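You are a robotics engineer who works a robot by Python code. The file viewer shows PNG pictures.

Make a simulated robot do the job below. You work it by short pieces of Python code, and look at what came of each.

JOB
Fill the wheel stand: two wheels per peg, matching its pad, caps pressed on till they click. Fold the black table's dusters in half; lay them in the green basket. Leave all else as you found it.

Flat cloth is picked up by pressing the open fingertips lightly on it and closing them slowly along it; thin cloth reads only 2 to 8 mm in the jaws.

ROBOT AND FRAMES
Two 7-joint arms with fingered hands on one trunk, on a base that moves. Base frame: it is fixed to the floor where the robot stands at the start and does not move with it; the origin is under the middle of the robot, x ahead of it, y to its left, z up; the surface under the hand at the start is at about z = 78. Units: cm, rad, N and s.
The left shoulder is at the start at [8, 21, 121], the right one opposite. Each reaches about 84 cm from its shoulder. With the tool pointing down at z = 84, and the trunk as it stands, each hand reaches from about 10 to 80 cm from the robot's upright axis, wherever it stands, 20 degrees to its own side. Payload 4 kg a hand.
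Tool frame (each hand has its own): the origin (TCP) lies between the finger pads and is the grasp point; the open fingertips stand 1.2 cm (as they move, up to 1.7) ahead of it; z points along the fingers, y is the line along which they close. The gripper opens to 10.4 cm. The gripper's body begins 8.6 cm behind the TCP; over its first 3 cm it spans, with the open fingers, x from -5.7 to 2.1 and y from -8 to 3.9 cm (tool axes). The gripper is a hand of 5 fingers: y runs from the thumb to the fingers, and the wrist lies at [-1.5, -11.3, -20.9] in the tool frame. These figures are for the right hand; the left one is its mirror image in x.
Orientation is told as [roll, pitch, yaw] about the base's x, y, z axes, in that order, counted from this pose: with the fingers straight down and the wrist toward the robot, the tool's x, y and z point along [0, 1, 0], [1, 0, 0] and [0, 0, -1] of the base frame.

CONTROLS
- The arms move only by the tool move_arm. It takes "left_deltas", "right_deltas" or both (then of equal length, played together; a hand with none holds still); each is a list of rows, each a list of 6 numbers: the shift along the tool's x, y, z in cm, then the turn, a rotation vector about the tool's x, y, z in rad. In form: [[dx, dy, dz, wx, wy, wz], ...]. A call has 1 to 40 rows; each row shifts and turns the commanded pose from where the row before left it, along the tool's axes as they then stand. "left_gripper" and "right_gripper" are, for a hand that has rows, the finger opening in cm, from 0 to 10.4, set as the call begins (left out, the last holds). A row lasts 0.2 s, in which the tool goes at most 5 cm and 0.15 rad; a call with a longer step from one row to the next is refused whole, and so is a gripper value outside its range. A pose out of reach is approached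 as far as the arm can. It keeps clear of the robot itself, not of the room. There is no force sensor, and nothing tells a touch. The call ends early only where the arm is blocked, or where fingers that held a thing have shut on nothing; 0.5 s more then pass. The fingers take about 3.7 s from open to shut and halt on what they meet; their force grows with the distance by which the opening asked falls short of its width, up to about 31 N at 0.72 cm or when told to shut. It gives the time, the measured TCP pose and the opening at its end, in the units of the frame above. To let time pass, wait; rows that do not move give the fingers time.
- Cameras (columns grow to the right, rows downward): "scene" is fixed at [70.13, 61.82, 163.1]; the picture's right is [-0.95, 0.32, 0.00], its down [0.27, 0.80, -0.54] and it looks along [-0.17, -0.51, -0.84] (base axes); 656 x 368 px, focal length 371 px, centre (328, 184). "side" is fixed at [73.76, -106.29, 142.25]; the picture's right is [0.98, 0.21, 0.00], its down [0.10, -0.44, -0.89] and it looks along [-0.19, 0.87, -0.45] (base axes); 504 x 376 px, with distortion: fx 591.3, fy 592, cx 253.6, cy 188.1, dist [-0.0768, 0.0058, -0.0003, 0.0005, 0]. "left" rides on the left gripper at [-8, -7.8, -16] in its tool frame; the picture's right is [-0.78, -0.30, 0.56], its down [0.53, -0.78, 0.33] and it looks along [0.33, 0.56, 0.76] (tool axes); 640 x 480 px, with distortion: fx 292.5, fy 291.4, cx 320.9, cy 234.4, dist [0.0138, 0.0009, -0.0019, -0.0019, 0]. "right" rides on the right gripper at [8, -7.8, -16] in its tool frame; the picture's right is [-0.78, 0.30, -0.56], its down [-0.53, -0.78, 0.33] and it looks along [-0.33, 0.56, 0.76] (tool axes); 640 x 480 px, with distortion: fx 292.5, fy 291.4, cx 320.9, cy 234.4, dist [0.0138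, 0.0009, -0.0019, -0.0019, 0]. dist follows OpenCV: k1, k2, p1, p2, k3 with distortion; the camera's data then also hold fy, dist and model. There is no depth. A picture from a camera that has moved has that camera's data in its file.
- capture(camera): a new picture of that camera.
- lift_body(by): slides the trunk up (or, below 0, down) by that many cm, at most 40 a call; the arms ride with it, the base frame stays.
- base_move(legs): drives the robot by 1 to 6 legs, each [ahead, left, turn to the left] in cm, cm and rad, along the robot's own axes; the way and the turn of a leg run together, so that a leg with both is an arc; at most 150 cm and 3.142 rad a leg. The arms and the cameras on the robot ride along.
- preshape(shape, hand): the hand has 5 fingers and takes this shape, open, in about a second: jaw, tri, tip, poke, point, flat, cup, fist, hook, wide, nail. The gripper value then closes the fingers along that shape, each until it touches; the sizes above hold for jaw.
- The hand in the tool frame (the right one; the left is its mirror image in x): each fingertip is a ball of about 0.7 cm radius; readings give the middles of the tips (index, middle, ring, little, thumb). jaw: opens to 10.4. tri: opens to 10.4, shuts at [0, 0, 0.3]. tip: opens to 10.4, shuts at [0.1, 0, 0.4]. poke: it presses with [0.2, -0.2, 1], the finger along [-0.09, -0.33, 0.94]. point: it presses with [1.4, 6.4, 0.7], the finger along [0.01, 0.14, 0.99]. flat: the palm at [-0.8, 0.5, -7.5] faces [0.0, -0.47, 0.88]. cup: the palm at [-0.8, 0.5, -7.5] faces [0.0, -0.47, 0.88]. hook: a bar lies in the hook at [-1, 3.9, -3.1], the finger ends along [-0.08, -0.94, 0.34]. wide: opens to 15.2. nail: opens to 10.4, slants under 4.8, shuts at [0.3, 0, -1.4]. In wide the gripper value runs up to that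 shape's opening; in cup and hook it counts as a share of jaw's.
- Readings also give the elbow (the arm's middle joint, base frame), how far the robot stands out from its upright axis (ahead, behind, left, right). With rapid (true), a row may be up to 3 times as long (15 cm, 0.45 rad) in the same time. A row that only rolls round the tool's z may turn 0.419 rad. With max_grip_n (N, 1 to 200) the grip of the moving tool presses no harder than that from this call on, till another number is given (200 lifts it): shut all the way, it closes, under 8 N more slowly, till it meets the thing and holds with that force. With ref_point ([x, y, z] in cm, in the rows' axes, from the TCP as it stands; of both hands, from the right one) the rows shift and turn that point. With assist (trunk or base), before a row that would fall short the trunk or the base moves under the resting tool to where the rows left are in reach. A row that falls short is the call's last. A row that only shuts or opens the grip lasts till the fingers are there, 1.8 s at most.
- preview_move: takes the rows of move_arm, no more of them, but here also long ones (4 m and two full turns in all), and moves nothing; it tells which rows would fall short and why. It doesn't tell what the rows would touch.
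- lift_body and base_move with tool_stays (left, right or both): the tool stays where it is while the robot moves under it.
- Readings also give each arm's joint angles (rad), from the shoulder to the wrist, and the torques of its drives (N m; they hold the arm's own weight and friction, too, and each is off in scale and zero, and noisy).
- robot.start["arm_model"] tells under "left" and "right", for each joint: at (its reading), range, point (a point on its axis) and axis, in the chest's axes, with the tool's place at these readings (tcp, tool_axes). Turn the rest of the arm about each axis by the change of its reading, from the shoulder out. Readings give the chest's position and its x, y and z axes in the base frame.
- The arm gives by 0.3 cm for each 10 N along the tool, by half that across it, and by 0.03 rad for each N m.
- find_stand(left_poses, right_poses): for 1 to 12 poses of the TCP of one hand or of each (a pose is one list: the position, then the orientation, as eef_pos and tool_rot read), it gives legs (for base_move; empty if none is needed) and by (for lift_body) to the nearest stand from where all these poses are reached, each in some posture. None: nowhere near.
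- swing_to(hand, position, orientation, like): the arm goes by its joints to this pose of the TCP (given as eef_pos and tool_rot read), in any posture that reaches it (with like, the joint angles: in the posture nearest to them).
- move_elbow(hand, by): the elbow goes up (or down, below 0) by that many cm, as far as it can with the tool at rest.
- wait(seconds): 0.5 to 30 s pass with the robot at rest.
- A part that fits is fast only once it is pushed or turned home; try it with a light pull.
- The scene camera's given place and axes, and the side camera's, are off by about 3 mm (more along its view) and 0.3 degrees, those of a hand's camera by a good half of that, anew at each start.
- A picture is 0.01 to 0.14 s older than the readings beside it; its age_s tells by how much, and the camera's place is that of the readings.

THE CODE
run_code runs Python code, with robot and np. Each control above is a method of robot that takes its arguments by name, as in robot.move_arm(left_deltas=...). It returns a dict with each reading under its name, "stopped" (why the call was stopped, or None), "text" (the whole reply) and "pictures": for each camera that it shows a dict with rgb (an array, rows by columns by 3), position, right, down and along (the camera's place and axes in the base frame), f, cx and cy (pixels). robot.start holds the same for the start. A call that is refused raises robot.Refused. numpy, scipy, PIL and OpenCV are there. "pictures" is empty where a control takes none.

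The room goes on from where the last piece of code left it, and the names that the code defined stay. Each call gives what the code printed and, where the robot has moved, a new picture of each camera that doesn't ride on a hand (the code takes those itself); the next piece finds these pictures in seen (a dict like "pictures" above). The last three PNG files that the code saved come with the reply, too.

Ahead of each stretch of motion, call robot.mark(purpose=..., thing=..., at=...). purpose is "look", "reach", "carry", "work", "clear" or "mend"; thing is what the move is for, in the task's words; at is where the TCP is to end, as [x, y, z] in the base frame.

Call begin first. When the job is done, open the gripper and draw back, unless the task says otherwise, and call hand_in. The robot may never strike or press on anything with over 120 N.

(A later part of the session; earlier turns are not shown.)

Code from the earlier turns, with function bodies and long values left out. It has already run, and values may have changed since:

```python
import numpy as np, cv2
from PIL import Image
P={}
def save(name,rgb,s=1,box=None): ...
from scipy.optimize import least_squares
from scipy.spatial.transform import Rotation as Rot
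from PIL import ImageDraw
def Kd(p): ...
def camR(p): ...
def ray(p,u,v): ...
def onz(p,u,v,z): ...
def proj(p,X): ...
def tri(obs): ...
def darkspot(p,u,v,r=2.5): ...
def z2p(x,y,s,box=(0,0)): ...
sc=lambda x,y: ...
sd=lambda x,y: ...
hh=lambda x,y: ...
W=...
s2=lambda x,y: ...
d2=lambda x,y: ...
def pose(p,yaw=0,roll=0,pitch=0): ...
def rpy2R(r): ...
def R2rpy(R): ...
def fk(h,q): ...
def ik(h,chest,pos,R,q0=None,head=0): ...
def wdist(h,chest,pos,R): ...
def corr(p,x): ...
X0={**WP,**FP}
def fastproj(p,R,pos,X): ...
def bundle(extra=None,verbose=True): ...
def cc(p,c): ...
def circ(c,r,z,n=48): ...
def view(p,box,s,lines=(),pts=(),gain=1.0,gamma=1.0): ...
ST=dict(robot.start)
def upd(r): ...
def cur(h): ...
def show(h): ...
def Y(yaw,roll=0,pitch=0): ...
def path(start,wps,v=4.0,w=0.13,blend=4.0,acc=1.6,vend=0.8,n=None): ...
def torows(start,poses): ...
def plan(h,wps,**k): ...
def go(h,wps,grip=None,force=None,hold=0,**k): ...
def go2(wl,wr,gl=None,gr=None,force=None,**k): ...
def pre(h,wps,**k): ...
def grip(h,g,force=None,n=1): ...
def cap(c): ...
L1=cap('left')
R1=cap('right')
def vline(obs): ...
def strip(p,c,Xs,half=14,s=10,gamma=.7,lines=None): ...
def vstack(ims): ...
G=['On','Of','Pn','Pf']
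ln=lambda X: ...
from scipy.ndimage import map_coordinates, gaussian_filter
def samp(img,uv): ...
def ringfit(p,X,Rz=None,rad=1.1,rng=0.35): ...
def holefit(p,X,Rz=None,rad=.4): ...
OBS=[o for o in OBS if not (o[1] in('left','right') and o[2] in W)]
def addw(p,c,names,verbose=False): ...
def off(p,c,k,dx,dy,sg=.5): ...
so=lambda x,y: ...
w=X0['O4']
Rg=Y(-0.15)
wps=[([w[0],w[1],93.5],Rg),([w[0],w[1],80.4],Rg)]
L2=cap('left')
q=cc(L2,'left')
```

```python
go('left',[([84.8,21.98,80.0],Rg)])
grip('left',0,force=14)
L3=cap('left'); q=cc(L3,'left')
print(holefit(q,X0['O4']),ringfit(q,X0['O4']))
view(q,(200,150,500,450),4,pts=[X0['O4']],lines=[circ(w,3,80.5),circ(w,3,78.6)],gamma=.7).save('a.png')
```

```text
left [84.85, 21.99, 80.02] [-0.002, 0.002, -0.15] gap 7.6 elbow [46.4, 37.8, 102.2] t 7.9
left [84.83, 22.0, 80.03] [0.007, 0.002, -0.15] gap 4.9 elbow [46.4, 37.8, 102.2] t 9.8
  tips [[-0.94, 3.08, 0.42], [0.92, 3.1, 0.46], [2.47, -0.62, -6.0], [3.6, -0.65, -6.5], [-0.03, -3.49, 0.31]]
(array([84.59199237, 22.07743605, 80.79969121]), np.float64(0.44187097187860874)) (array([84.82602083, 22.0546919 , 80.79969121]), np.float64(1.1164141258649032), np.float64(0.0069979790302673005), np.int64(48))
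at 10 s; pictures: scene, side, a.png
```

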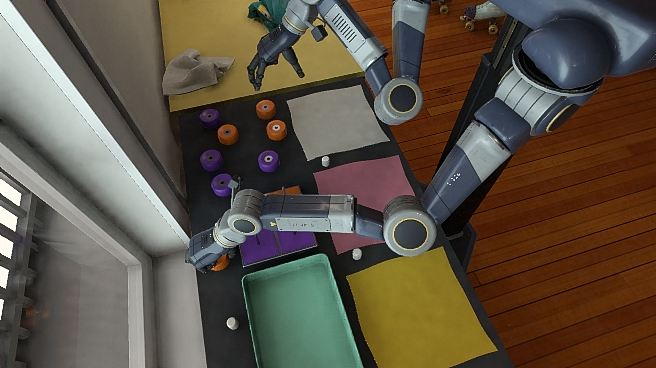

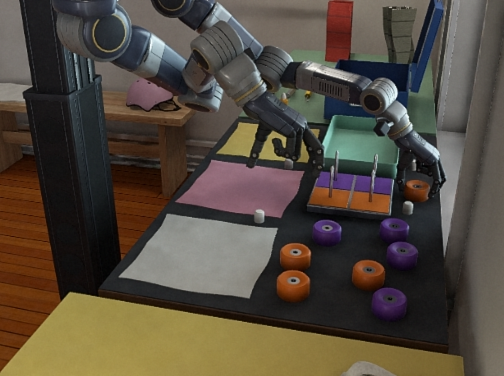

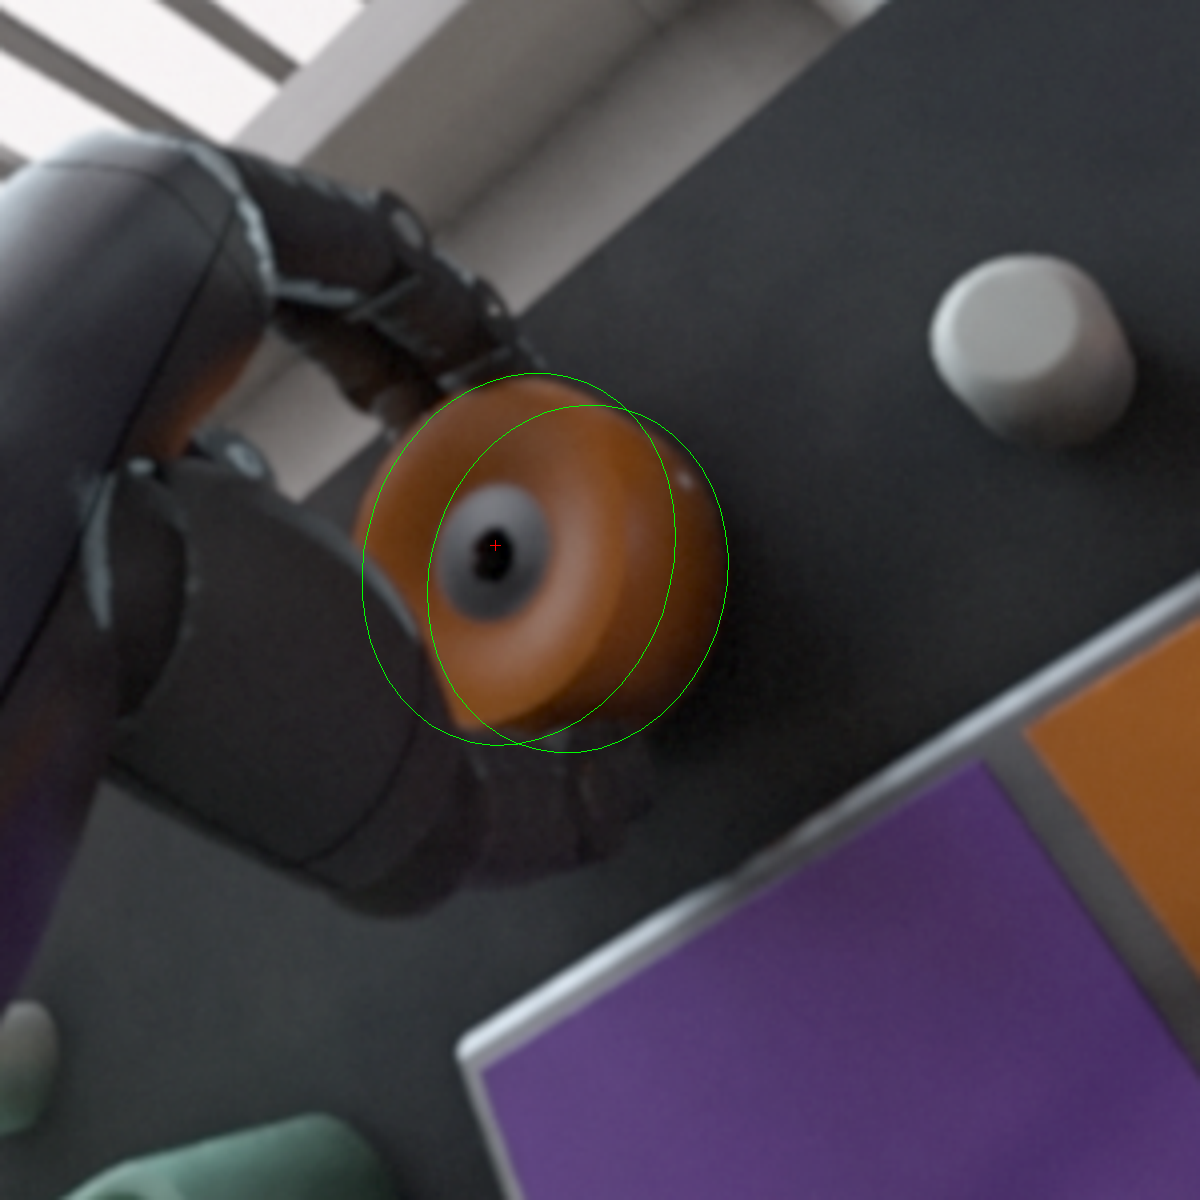

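```python
from scipy.spatial import ConvexHull
def wprof(R,H,f):  # (r,z) about the wheel's middle
    a=np.linspace(0,np.pi/2,6)
    top=[(R-f+f*np.cos(t),H/2-f+f*np.sin(t)) for t in a]
    return np.array(top+[(r,-z) for r,z in top])
def solid(c,tilt,prof,n=90):
    a=np.linspace(0,2*np.pi,n,endpoint=False)
    pts=np.concatenate([np.c_[r*np.cos(a),r*np.sin(a),np.full(n,z)] for r,z in prof])
    return Rot.from_rotvec([tilt[0],tilt[1],0]).apply(pts)+c
def chan(p,col):
    a=p['rgb'].astype(float)
    if col=='O': return (a[...,0]-a[...,2])[...,None]
    if col=='P': return (a[...,2]-a[...,1])[...,None]
    return a.mean(2,keepdims=True)
def siledges(p,pts,col,rng=4.,nd=72,minc=10,maxout=.45):
    uv=proj(p,pts); a=np.linspace(0,2*np.pi,nd,endpoint=False); N=np.c_[np.cos(a),np.sin(a)]
    hull=uv[ConvexHull(uv).vertices]; seg=np.roll(hull,-1,0)-hull; l=np.linalg.norm(seg,axis=1); S=np.r_[0,np.cumsum(l)]
    ss=np.linspace(0,S[-1],nd,endpoint=False); i=np.searchsorted(S,ss,side='right')-1
    B=hull[i]+seg[i]*((ss-S[i])/l[i])[:,None]; N=np.c_[seg[i,1],-seg[i,0]]/l[i][:,None]
    if np.mean(np.sum(N*(B-hull.mean(0)),1))<0: N=-N
    t=np.arange(-rng-2,rng+2.01,.25); ch=chan(p,col); E=[];NN=[]
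    for b,n in zip(B,N):
        q=b+np.outer(t,n)
        if q.min()<1 or q[:,0].max()>ch.shape[1]-2 or q[:,1].max()>ch.shape[0]-2: continue
        v=samp(ch,q)[:,0]; g=-(np.gradient(v)); g[:8]=0; g[-8:]=0; k=int(np.argmax(g))
        if k<=8 or k>=len(t)-9: continue
        ins,out=v[k-8],v[k+8]
        if ins-out<minc or out>maxout*ins: continue
        w_=np.clip(g[k-4:k+5]-.5*g[k],0,None); E.append(b+n*(w_@t[k-4:k+5])/w_.sum()); NN.append(n)
    return np.array(E).reshape(-1,2),np.array(NN).reshape(-1,2)
def silres(p,pts,E,N):
    if len(E)==0: return np.zeros(0)
    uv=proj(p,pts); return (uv@N.T).max(0)-(E*N).sum(1)
def ringedges(p,c,tilt,zt,col,rad=1.1):
    pts=solid(c,tilt,[(rad,zt)],48); uv=proj(p,pts); tg=np.roll(uv,-1,0)-np.roll(uv,1,0); N=np.c_[tg[:,1],-tg[:,0]]; N/=np.linalg.norm(N,axis=1)[:,None]
    if np.mean(np.sum(N*(uv-uv.mean(0)),1))<0: N=-N
    t=np.arange(-5,5.01,.25); ch=chan(p,col); E=[];NN=[]
    for b,n in zip(uv,N):
        v=samp(ch,b+np.outer(t,n))[:,0]; g=np.gradient(v); g[:6]=0; g[-6:]=0; k=int(np.argmax(g))
        if k<=6 or k>=len(t)-7 or v[k+6]-v[k-6]<10: continue
        w_=np.clip(g[k-4:k+5]-.5*g[k],0,None); E.append(b+n*(w_@t[k-4:k+5])/w_.sum()); NN.append(n)
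    return np.array(E).reshape(-1,2),np.array(NN).reshape(-1,2)
# shape from wheels resting on the table
sets=[(cc(L2,'left'),'O4'),(cc(L1,'left'),'O4'),(cc(R1,'right'),'O2'),(cc(R1,'right'),'P1'),(cc(R1,'right'),'P2'),(cc(R1,'right'),'O3'),(cc(P['right'],'right'),'O2'),(cc(P['right'],'right'),'P1'),(cc(P['right'],'right'),'O1'),(cc(P['left'],'left'),'P1'),(cc(P['side'],'side'),'P1'),(cc(P['side'],'side'),'O3'),(cc(P['side'],'side'),'O2'),(cc(P['side'],'side'),'O4'),(cc(P['scene'],'scene'),'O4'),(cc(P['scene'],'scene'),'P1'),(cc(P['scene'],'scene'),'O2')]
ks=sorted({k for _,k in sets})
x=np.r_[2.95,3.2,.5,79.6,1.2,1.1,np.concatenate([X0[k][:2] for k in ks])]
for it in range(3):
    ED=[]
    for p,k in sets:
        c=np.r_[x[6+2*ks.index(k):8+2*ks.index(k)],x[3]]
        ED.append((siledges(p,solid(c,[0,0],wprof(*x[:3])),k[0],rng=3),ringedges(p,c,[0,0],x[4],k[0],x[5]) if p['f']<300 else (np.zeros((0,2)),)*2))
    def f(x):
        r=[]
        for (p,k),(e,e2) in zip(sets,ED):
            c=np.r_[x[6+2*ks.index(k):8+2*ks.index(k)],x[3]]
            r+=[silres(p,solid(c,[0,0],wprof(*x[:3])),*e),silres(p,solid(c,[0,0],[(x[5],x[4])]),*e2)]
        return np.concatenate(r)
    s=least_squares(f,x,loss='soft_l1',f_scale=.4,diff_step=1e-4); x=s.x
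    print(x.round(2),np.std(s.fun).round(2),len(s.fun))
print(ks)
WS=x[:6].copy()
```

```text
[  2.91   3.3    0.67  79.67   1.15   1.08  62.21 -21.01  61.15 -11.86
  75.12 -14.85  84.78  21.98  66.03  -1.53  79.55   2.19] 0.36 1680
[  2.91   3.34   0.71  79.67   1.15   1.08  62.21 -21.01  61.15 -11.86
  75.12 -14.85  84.78  21.98  66.04  -1.53  79.55   2.19] 0.36 1675
[  2.91   3.35   0.71  79.67   1.15   1.08  62.21 -21.01  61.14 -11.86
  75.12 -14.85  84.78  21.98  66.04  -1.53  79.55   2.19] 0.36 1675
['O1', 'O2', 'O3', 'O4', 'P1', 'P2']
at 10 s; pictures: none, as the robot has not moved
```

```python
WPROF=wprof(*WS[:3])
def wheelfit(ps,c0,col,tilt0=(0,0),zsig=.15,tsig=.1,rng=4):
    x=np.r_[c0,tilt0]; x0=x.copy()
    for it in range(4):
        ED=[(siledges(p,solid(x[:3],x[3:],WPROF),col,rng=rng if (it<2 and p['f']<300) else 2.5),ringedges(p,x[:3],x[3:],WS[4],col,WS[5]) if p['f']<300 else (np.zeros((0,2)),)*2) for p in ps]
        def f(x):
            r=[]
            for p,(e,e2) in zip(ps,ED):
                r+=[silres(p,solid(x[:3],x[3:],WPROF),*e),silres(p,solid(x[:3],x[3:],[(WS[5],WS[4])]),*e2)]
            return np.r_[np.concatenate(r),(x[2]-x0[2])/zsig*1.5,(x[3:]-x0[3:])/tsig*1.5]
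        s=least_squares(f,x,loss='cauchy',f_scale=.5,x_scale=[.1,.1,.1,.02,.02]); x=s.x
    return x,np.median(abs(s.fun)),ED
def wview(p,x,ED=None,half=70,s=5,pts=(),lines=()):
    u,v=proj(p,x[:3]).round().astype(int); box=(u-half,v-half,u+half,v+half)
    S_=solid(x[:3],x[3:],WPROF); hv=ConvexHull(proj(p,S_)).vertices
    im=view(p,box,s,lines=[S_[np.r_[hv,hv[0]]],solid(x[:3],x[3:],[(WS[5],WS[4])])]+list(lines),pts=pts,gamma=.7)
    if ED is not None:
        d=ImageDraw.Draw(im)
        for e in ED:
            for a,b in e[0]: d.point(((a-box[0]+.5)*s-.5,(b-box[1]+.5)*s-.5),fill=(255,255,255))
    return im
def hstack(ims):
    o=Image.new('RGB',(sum(i.width for i in ims),max(i.height for i in ims))); x=0
    for i in ims: o.paste(i,(x,0)); x+=i.width
    return o
p_,R_=cur('left')
x,m,ED=wheelfit([cc(L3,'left')],np.array([84.7,22,79.67]),'O'); print('on table',x.round(3),m,'tool',(R_.T@(x[:3]-p_)).round(2))
pg=X0['pegOf_top']
robot.mark(purpose='carry',thing='orange wheel',at=[pg[0],pg[1],82.2])
go('left',[([84.8,22,93],Rg),([pg[0]+.1,pg[1],91.5],Rg)],blend=3.5)
L4=cap('left'); S4=cap('side'); C4=cap('scene')
p_,R_=cur('left')
x,m,ED=wheelfit([cc(L4,'left')],p_+R_@[0,-.1,.35],'O'); print('hover',x.round(3),m,'tool',(R_.T@(x[:3]-p_)).round(2))
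q=cc(L4,'left')
hstack([wview(q,x,ED[0]),wview(cc(S4,'side'),x,half=35,s=10,pts=[pg])]).save('a.png')
view(q,(160,100,640,480),2.6,pts=[X0[k] for k in X0 if k.startswith('peg')],gamma=.7).save('b.png')
```

```text
on table [ 8.4632e+01  2.1967e+01  7.9827e+01 -2.0000e-03  1.6000e-02] 0.2468861371004607 tool [-0.06 -0.19  0.2 ]
left [74.16, 13.12, 91.47] [-0.002, -0.002, -0.152] gap 4.83 elbow [45.6, 38.5, 101.6] t 11.8
hover [ 7.3946e+01  1.3091e+01  9.1248e+01 -6.0000e-03  1.4000e-02] 0.24560023924044572 tool [-0.06 -0.21  0.22]
at 12 s; pictures: scene, side, a.png, b.png
```

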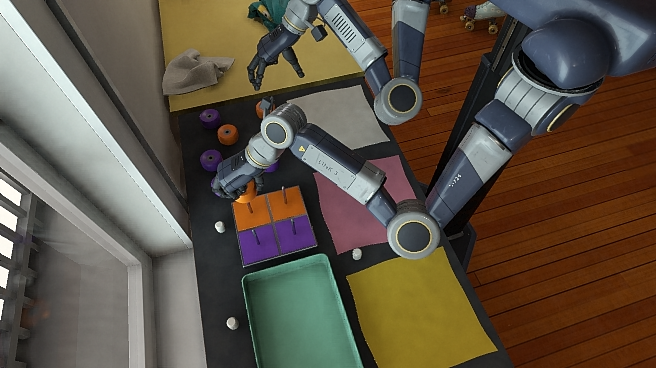

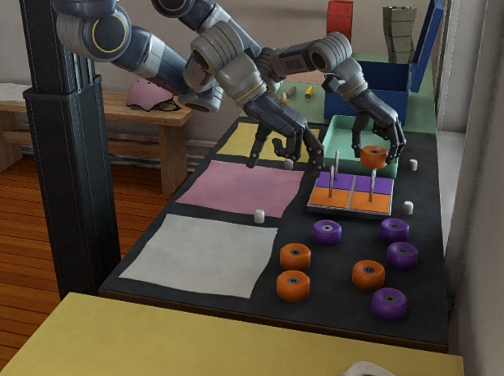

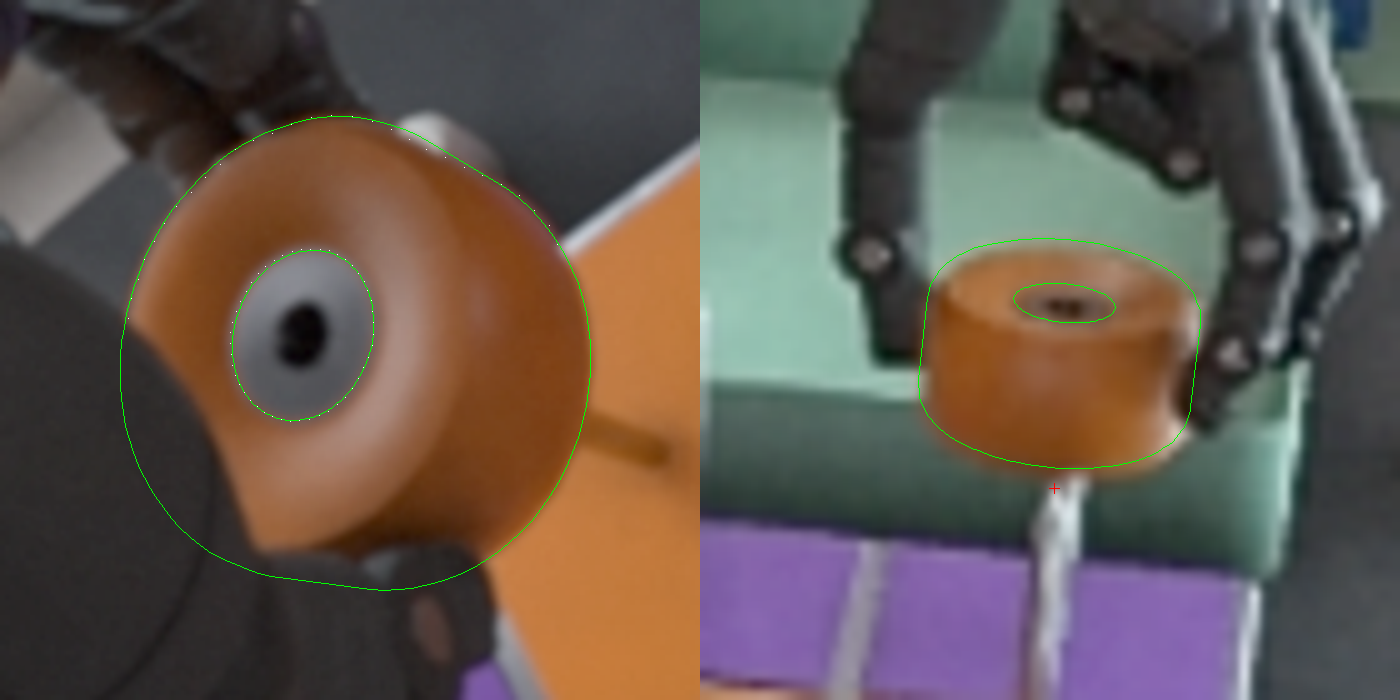

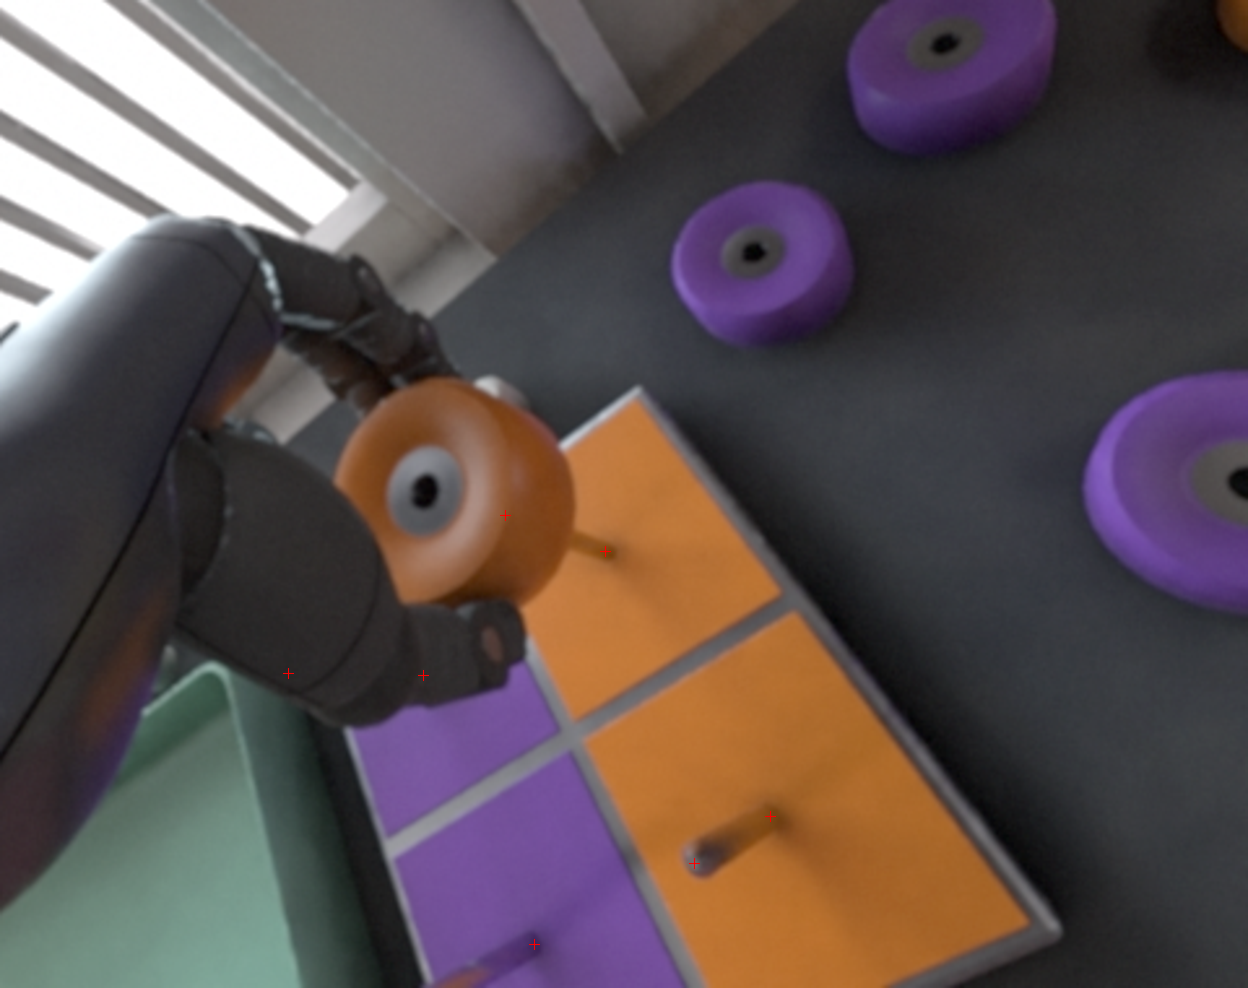

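```python
def pegl(X): return [circ(X,.33,80.1),circ(X,.33,87.4),circ(X,.17,88.0)]
q=cc(L4,'left')
pts=[np.r_[X0['peg'+g+'_top'][:2],z] for g,z in [('Of',80.1),('On',80.1),('On',88.0),('Pn',80.1)]]
a=strip(L4,'left',pts,lines=pegl,gamma=.8)
b=strip(L2,'left',[np.r_[X0['peg'+g+'_top'][:2],80.1] for g in ('Of','Pf')],lines=pegl)
c=strip(L4,'left',[X0['standOn'],X0['standOf'],X0['P2'],X0['P3']])
vstack([a,b,c]).save('a.png')
for k in ('P2','P3'):
    print(k,X0[k].round(2),holefit(q,X0[k])[0].round(2),wheelfit([q],np.r_[X0[k][:2],79.67],'P',zsig=.005,tsig=.001)[0].round(2))
```

```text
P2 [79.53  2.16 80.8 ] [79.54  2.15 80.8 ] [79.55  2.16 79.67  0.   -0.  ]
P3 [81.15 -7.04 80.8 ] [81.16 -7.08 80.8 ] [81.15 -7.07 79.67 -0.   -0.  ]
at 12 s; pictures: a.png
```

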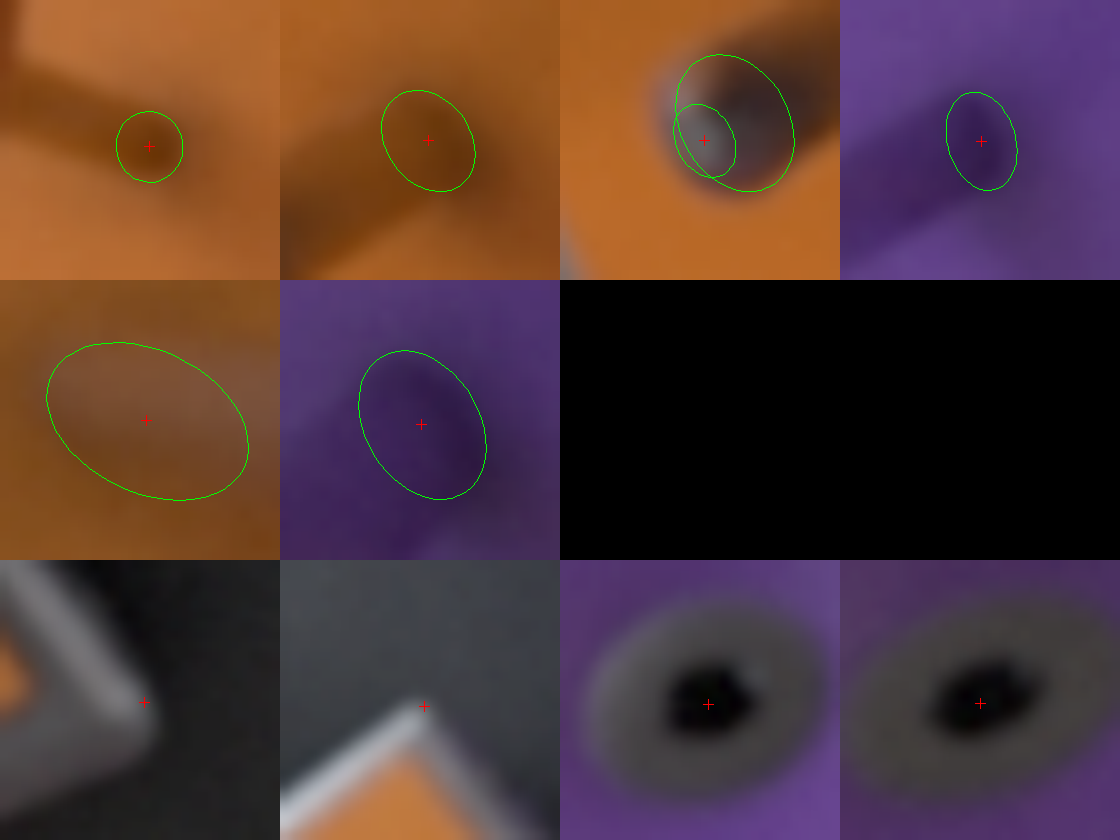

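```python
PEG={g:X0['peg'+g+'_top'][:2].copy() for g in G}
def inhand(h,col,zt=.36,pic=None,tsig=.05):
    p_,R_=cur(h); pic=pic or cap(h); q=cc(pic,h)
    x,m,ED=wheelfit([q],p_+R_@[0,-.13,zt],col,zsig=.01,tsig=tsig)
    o=R_.T@(x[:3]-p_); print('  wheel',x[:3].round(2),'tilt',x[3:].round(3),'tool',o.round(2),'fit',round(m,2)); return x,o,q,ED
x,o,q,ED=inhand('left','O',pic=L4)
o=np.array([0,-.14,.36])
t=np.r_[PEG['Of'],0]-Rg@o*[1,1,0]
print(t, ST['left_joint torques'])
go('left',[([t[0],t[1],90.6],Rg),([t[0],t[1],88.2],Rg)],v=.6,blend=.3,vend=.5)
print(ST['left_joint torques'],ST['left_fingertips'])
x,o2,q,ED=inhand('left','O')
hstack([wview(q,x,ED[0]),wview(cc(cap('side'),'side'),x,half=35,s=10,pts=[pg])]).save('a.png')
```

```text
wheel [74.04 13.15 91.11] tilt [-0.006 -0.001] tool [ 0.01 -0.12  0.36] fit 0.27
[74.26944506 13.08501631  0.        ] [0.39, 11.64, 3.96, 4.13, -0.44, 0.77, -0.04]
left [74.28, 13.17, 88.21] [-0.002, 0.0, -0.152] gap 4.79 elbow [44.5, 38.3, 100.4] t 13.3
[0.31, 11.25, 3.66, 4.96, -0.57, 0.76, -0.01] [[-0.94, 3.08, 0.42], [0.8, 3.08, 0.36], [2.65, -0.45, -6.51], [3.76, -0.63, -7.07], [0.06, -3.37, 0.34]]
  wheel [74.16 13.19 87.85] tilt [-0.001  0.006] tool [ 0.   -0.12  0.36] fit 0.27
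at 13 s; pictures: scene, side, a.png
```

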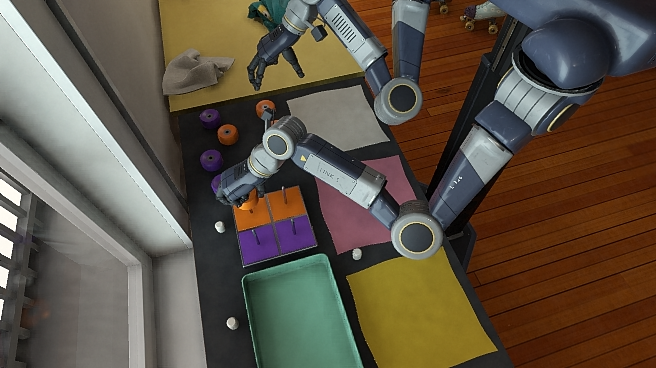

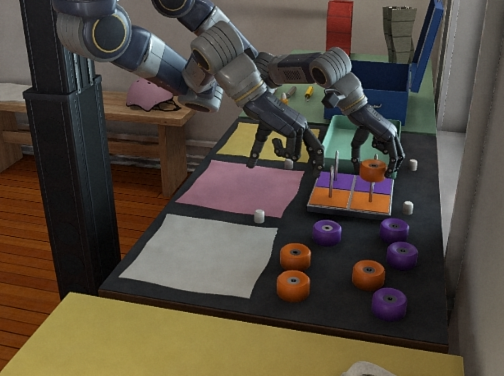

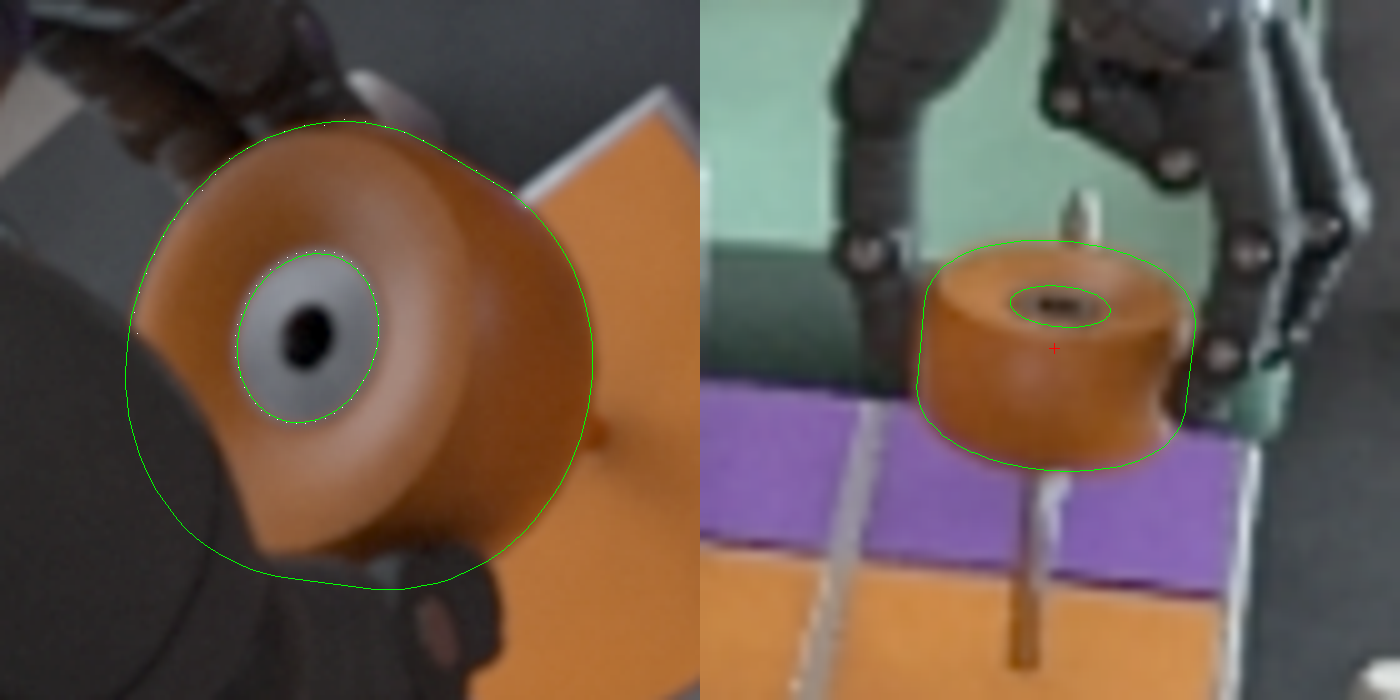

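```python
go('left',[([t[0],t[1]+.02,82.2],Rg)],v=1.4,vend=.5,acc=.5)
print(ST['left_joint torques'])
x,o2,q,ED=inhand('left','O')
a=wview(q,x,ED[0])
robot.mark(purpose='clear',thing='orange wheel',at=[t[0],t[1],93])
grip('left',7.4)
L5=cap('left');q=cc(L5,'left')
x,m,ED=wheelfit([q,cc(cap('side'),'side')],np.r_[PEG['Of'],81.8],'O'); print(x.round(2))
hstack([a,wview(q,x,pts=[pg])]).save('a.png')
```

```text
left [74.31, 13.1, 82.21] [-0.002, -0.002, -0.152] gap 4.79 elbow [42.8, 38.0, 98.7] t 15.0
[-0.78, 10.4, 3.15, 5.46, -0.09, 0.74, 0.0]
  wheel [74.22 13.14 81.85] tilt [ 0.022 -0.001] tool [ 0.03 -0.1   0.36] fit 0.27
left [74.28, 13.04, 82.25] [-0.002, 0.0, -0.152] gap 7.64 elbow [42.8, 38.0, 98.7] t 16.5
  tips [[-0.98, 4.46, 0.36], [0.86, 4.4, 0.46], [2.51, -0.55, -5.75], [3.74, -0.75, -6.35], [0.01, -4.5, 0.34]]
[ 7.420e+01  1.311e+01  8.183e+01 -1.000e-02 -0.000e+00]
at 16 s; pictures: scene, side, a.png
```

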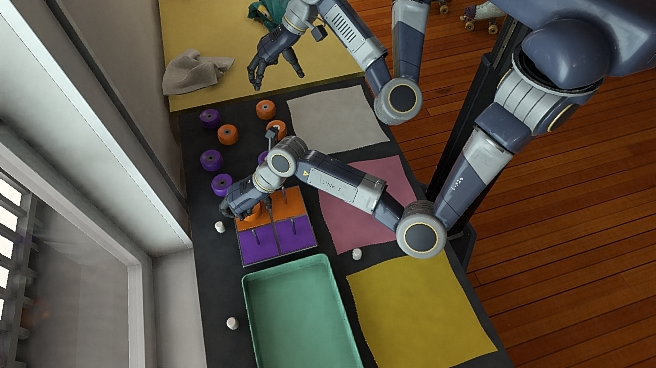

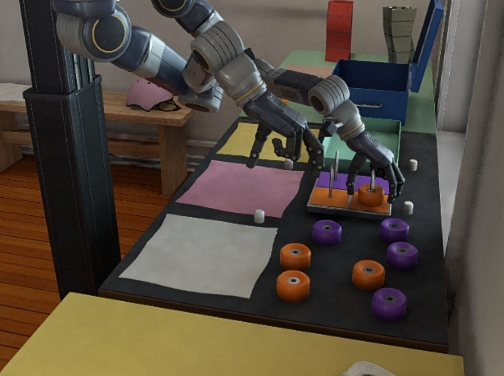

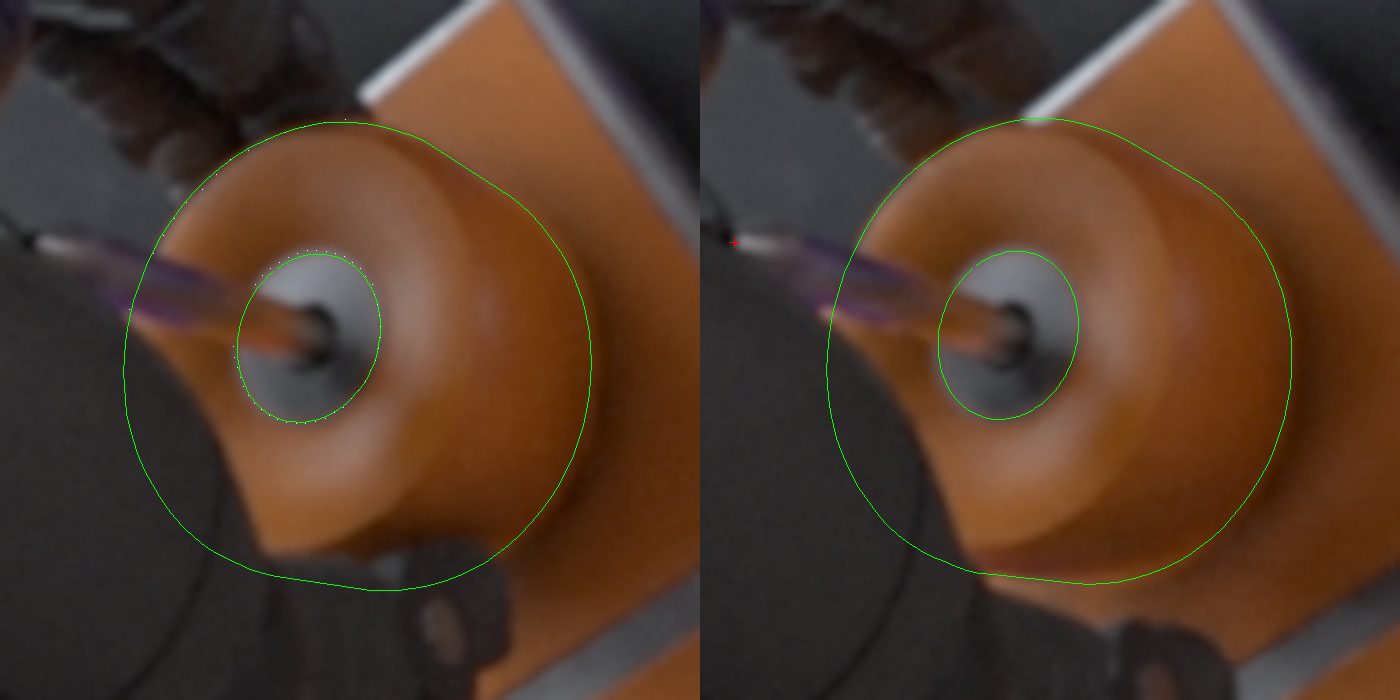

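```python
WH={k:X0[k][:2].copy() for k in W}
WH.update(O1=np.array([62.21,-21.01]),O2=np.array([61.14,-11.86]),O3=np.array([75.12,-14.85]),P1=np.array([66.04,-1.53]),P2=np.array([79.55,2.18]),P3=np.array([81.15,-7.06]))
Rp=Y(0.1)
def gpos(k,R): return np.r_[WH[k]+(R@[0,.1,0])[:2],80.02]
g=gpos('O2',Rp); p_,_=cur('left')
wl=[([p_[0],p_[1],94],Rg),([78,46,96],Y(.1))]
wr=[([g[0],g[1],87],Rp),(g,Rp)]
pre('left',wl); pre('right',wr)
robot.mark(purpose='reach',thing='orange wheel',at=g.tolist())
go2(wl,wr,gr=7.6)
R2=cap('right'); q=cc(R2,'right')
x,m,ED=wheelfit([q],np.r_[WH['O2'],79.67],'O',zsig=.01,tsig=.01); print(x.round(2),WH['O2'],ST['right_fingertips'])
view(q,(0,0,640,480),2,pts=[X0[k] for k in X0 if k.startswith('peg')]+[X0['O2']],gamma=.7).save('a.png')
```

```text
every row is in reach
left fingertips at the last pose, as now bent (base frame): [[82.3, 45.5, 95.6], [82.1, 47.2, 95.6], [77.0, 48.4, 101.7], [76.6, 49.6, 102.3], [73.4, 45.5, 95.7]]
every row is in reach
right fingertips at the last pose, as now bent (base frame): [[66.8, -10.4, 79.8], [67.1, -12.2, 79.7], [60.7, -14.4, 85.7], [60.7, -15.6, 86.3], [55.2, -12.5, 79.9]]
left [77.84, 45.96, 95.99] [0.007, -0.002, 0.101] gap 7.64 elbow [39.6, 49.8, 103.4] t 20.3
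right [61.23, -11.8, 80.08] [0.002, 0.004, 0.099] gap 7.49 elbow [30.5, 8.3, 98.8] t 20.3
[ 61.09 -11.84  79.67   0.     0.  ] [ 61.14 -11.86] [[0.91, 4.54, 0.43], [-0.92, 4.49, 0.43], [-2.44, -0.63, -5.54], [-3.76, -0.78, -6.24], [0.05, -4.67, 0.3]]
at 20 s; pictures: scene, side, a.png
```

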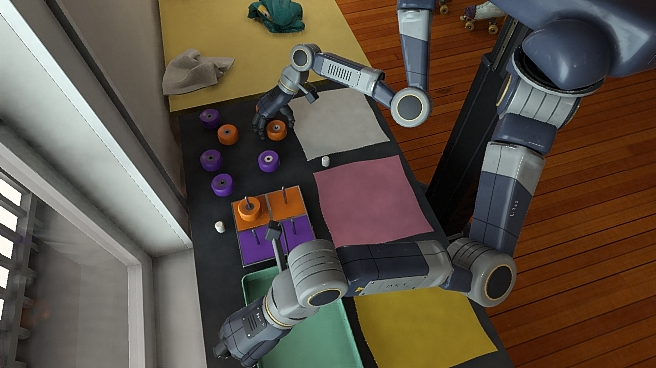

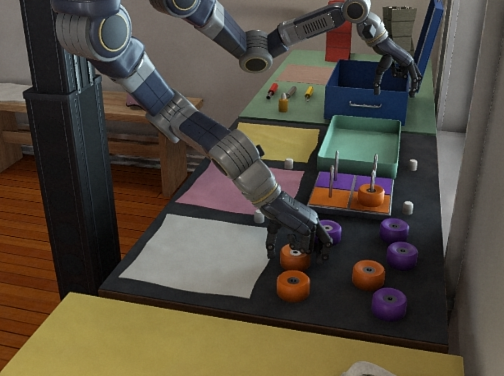

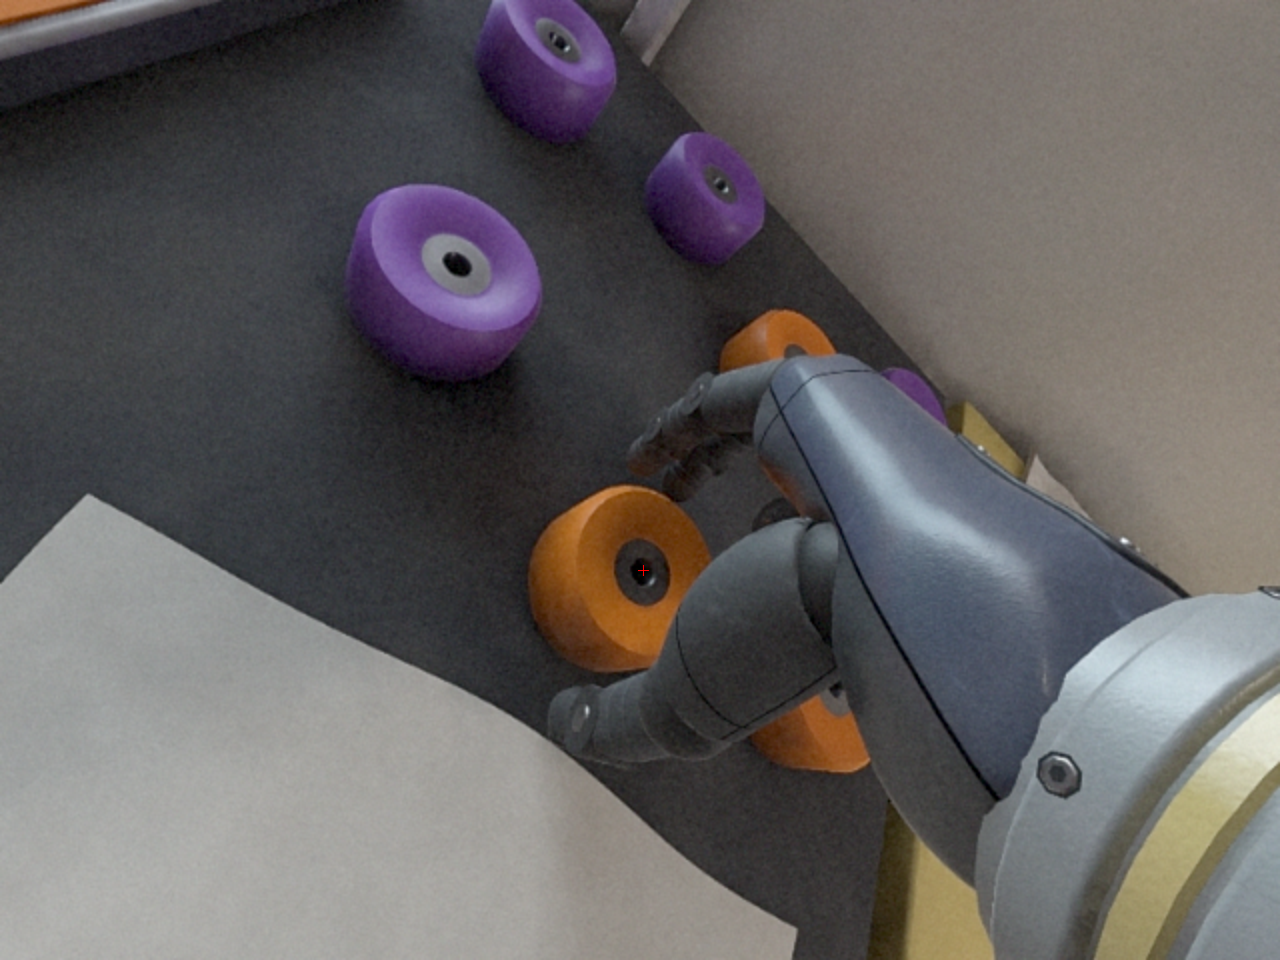

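```python
def tipc(h):
    t=np.array(ST[h+'_fingertips']); a,b,c=t[0,:2],t[1,:2],t[4,:2]
    A=2*np.array([a-c,b-c]); return np.linalg.solve(A,[a@a-c@c,b@b-c@c])
def fetch(k,g,yaw,h='right',zh=91.0):
    grip(h,0,force=14)
    assert 4.4<ST[h+'_finger_gap']<5.6
    p_,R_=cur(h); Rt=Y(yaw); t=PEG[g]+(Rt@[0,.12,0])[:2]
    d=t-p_[:2]; L=np.linalg.norm(d); u=d/L
    # low over the other wheels, high before the stand
    m=p_[:2]+u*max(0.,min(4,L-16))
    wps=[([p_[0],p_[1],86],R_),([m[0],m[1],93],Rot.from_rotvec([0,0,.3*(yaw-R2rpy(R_)[2])]).as_matrix()@R_),([t[0],t[1],93],Rt),([t[0],t[1],zh],Rt)]
    r=pre(h,wps); assert r['text'].startswith('every row')
    robot.mark(purpose='carry',thing={'O':'orange','P':'purple'}[k[0]]+' wheel',at=[t[0],t[1],82.2+3.3*NW[g]])
    go(h,wps,blend=4)
    pic=cap(h); x,o,q,ED=inhand(h,k[0],zt=p_[2]-79.67,pic=pic); print('  tips say',tipc(h).round(2))
    return pic,x,o,q,ED
NW=dict(On=0,Of=1,Pn=0,Pf=0)
R3,x,o,q,ED=fetch('O2','Of',.6)
print(ST['right_joint angles'])
hstack([wview(q,x,ED[0]),wview(cc(cap('side'),'side'),x,half=35,s=10,pts=[pg])]).save('a.png')
view(q,(0,0,640,480),2,pts=[X0[k] for k in X0 if k.startswith('peg')],gamma=.7).save('b.png')
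```

```text
right [61.23, -11.81, 80.08] [0.002, 0.003, 0.098] gap 4.94 elbow [30.5, 8.3, 98.8] t 22.0
  tips [[0.89, 3.17, 0.39], [-0.88, 3.24, 0.36], [-2.44, -0.73, -5.9], [-3.65, -0.68, -6.61], [-0.06, -3.39, 0.27]]
every row is in reach
right fingertips at the last pose, as now bent (base frame): [[76.2, 15.7, 90.6], [77.3, 14.2, 90.6], [74.9, 10.7, 96.9], [75.5, 9.8, 97.6], [71.3, 11.2, 90.7]]
right [74.1, 13.19, 91.01] [-0.002, -0.005, 0.6] gap 4.79 elbow [36.5, 11.9, 106.0] t 24.9
  wheel [74.05 13.11 90.6 ] tilt [-0.011  0.004] tool [-0.04 -0.09  0.41] fit 0.21
  tips say [-0.28 -0.05]
[-0.997, 1.066, 1.218, 1.307, -0.527, -1.265, -0.803]
at 25 s; pictures: scene, side, a.png, b.png
```

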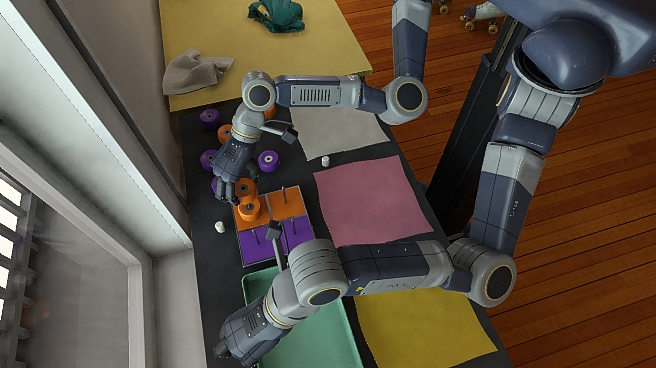

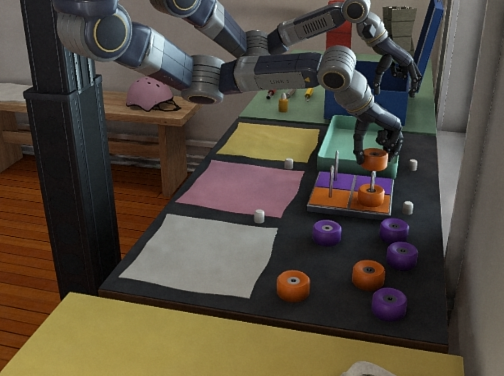

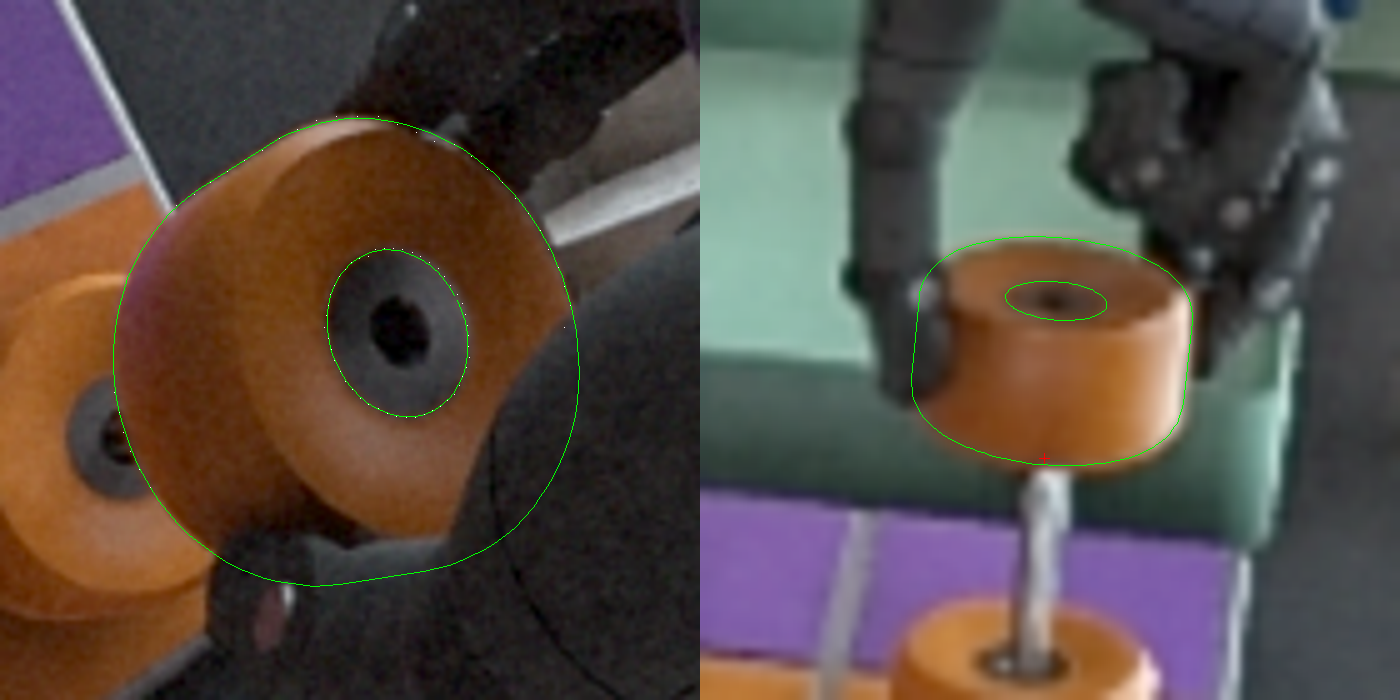

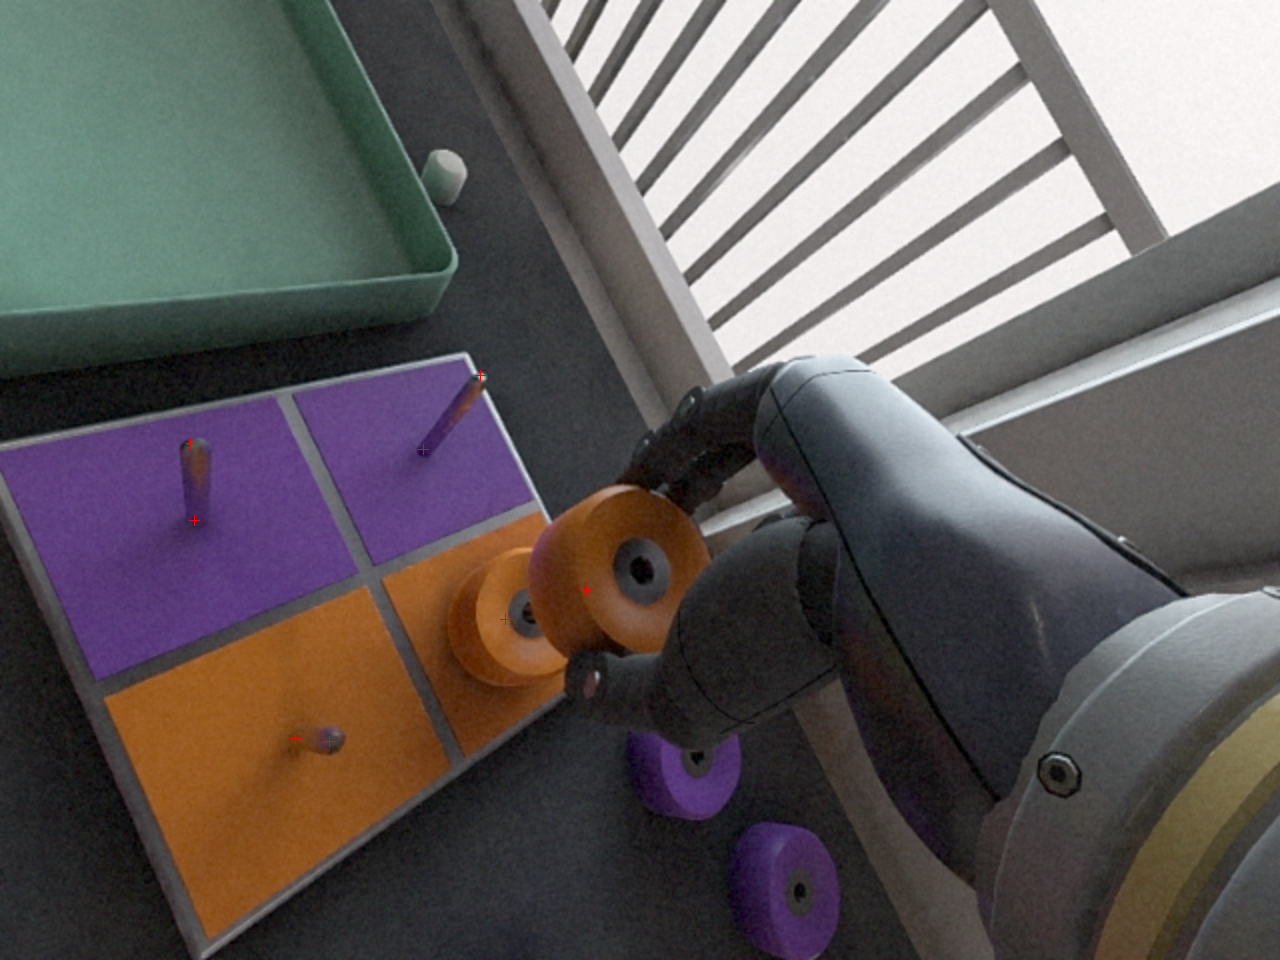

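```python
def pegstrip(pic,h,gs): 
    return strip(pic,h,[np.r_[PEG[g],88.0] for g in gs],lines=lambda X:[circ(X,.36,87.4),circ(X,.17,88.0)],gamma=.8)
a=pegstrip(R3,'right',['On','Pn','Pf'])
b=strip(R3,'right',[np.r_[PEG[g],80.2] for g in ['On','Pn','Pf']]+[np.r_[PEG['Of'],83.0]],lines=lambda X:[circ(X,.36,X[2]),circ(X,1.08,X[2])],gamma=.8)
vstack([a,b]).save('a.png')
print(holefit(q,X0['P2'])[0],holefit(q,X0['P3'])[0],WH['P2'],WH['P3'])
```

```text
[79.5431815   2.04382972 80.80314378] [81.22634565 -7.04986938 80.7973992 ] [79.55  2.18] [81.15 -7.06]
at 25 s; pictures: a.png
```

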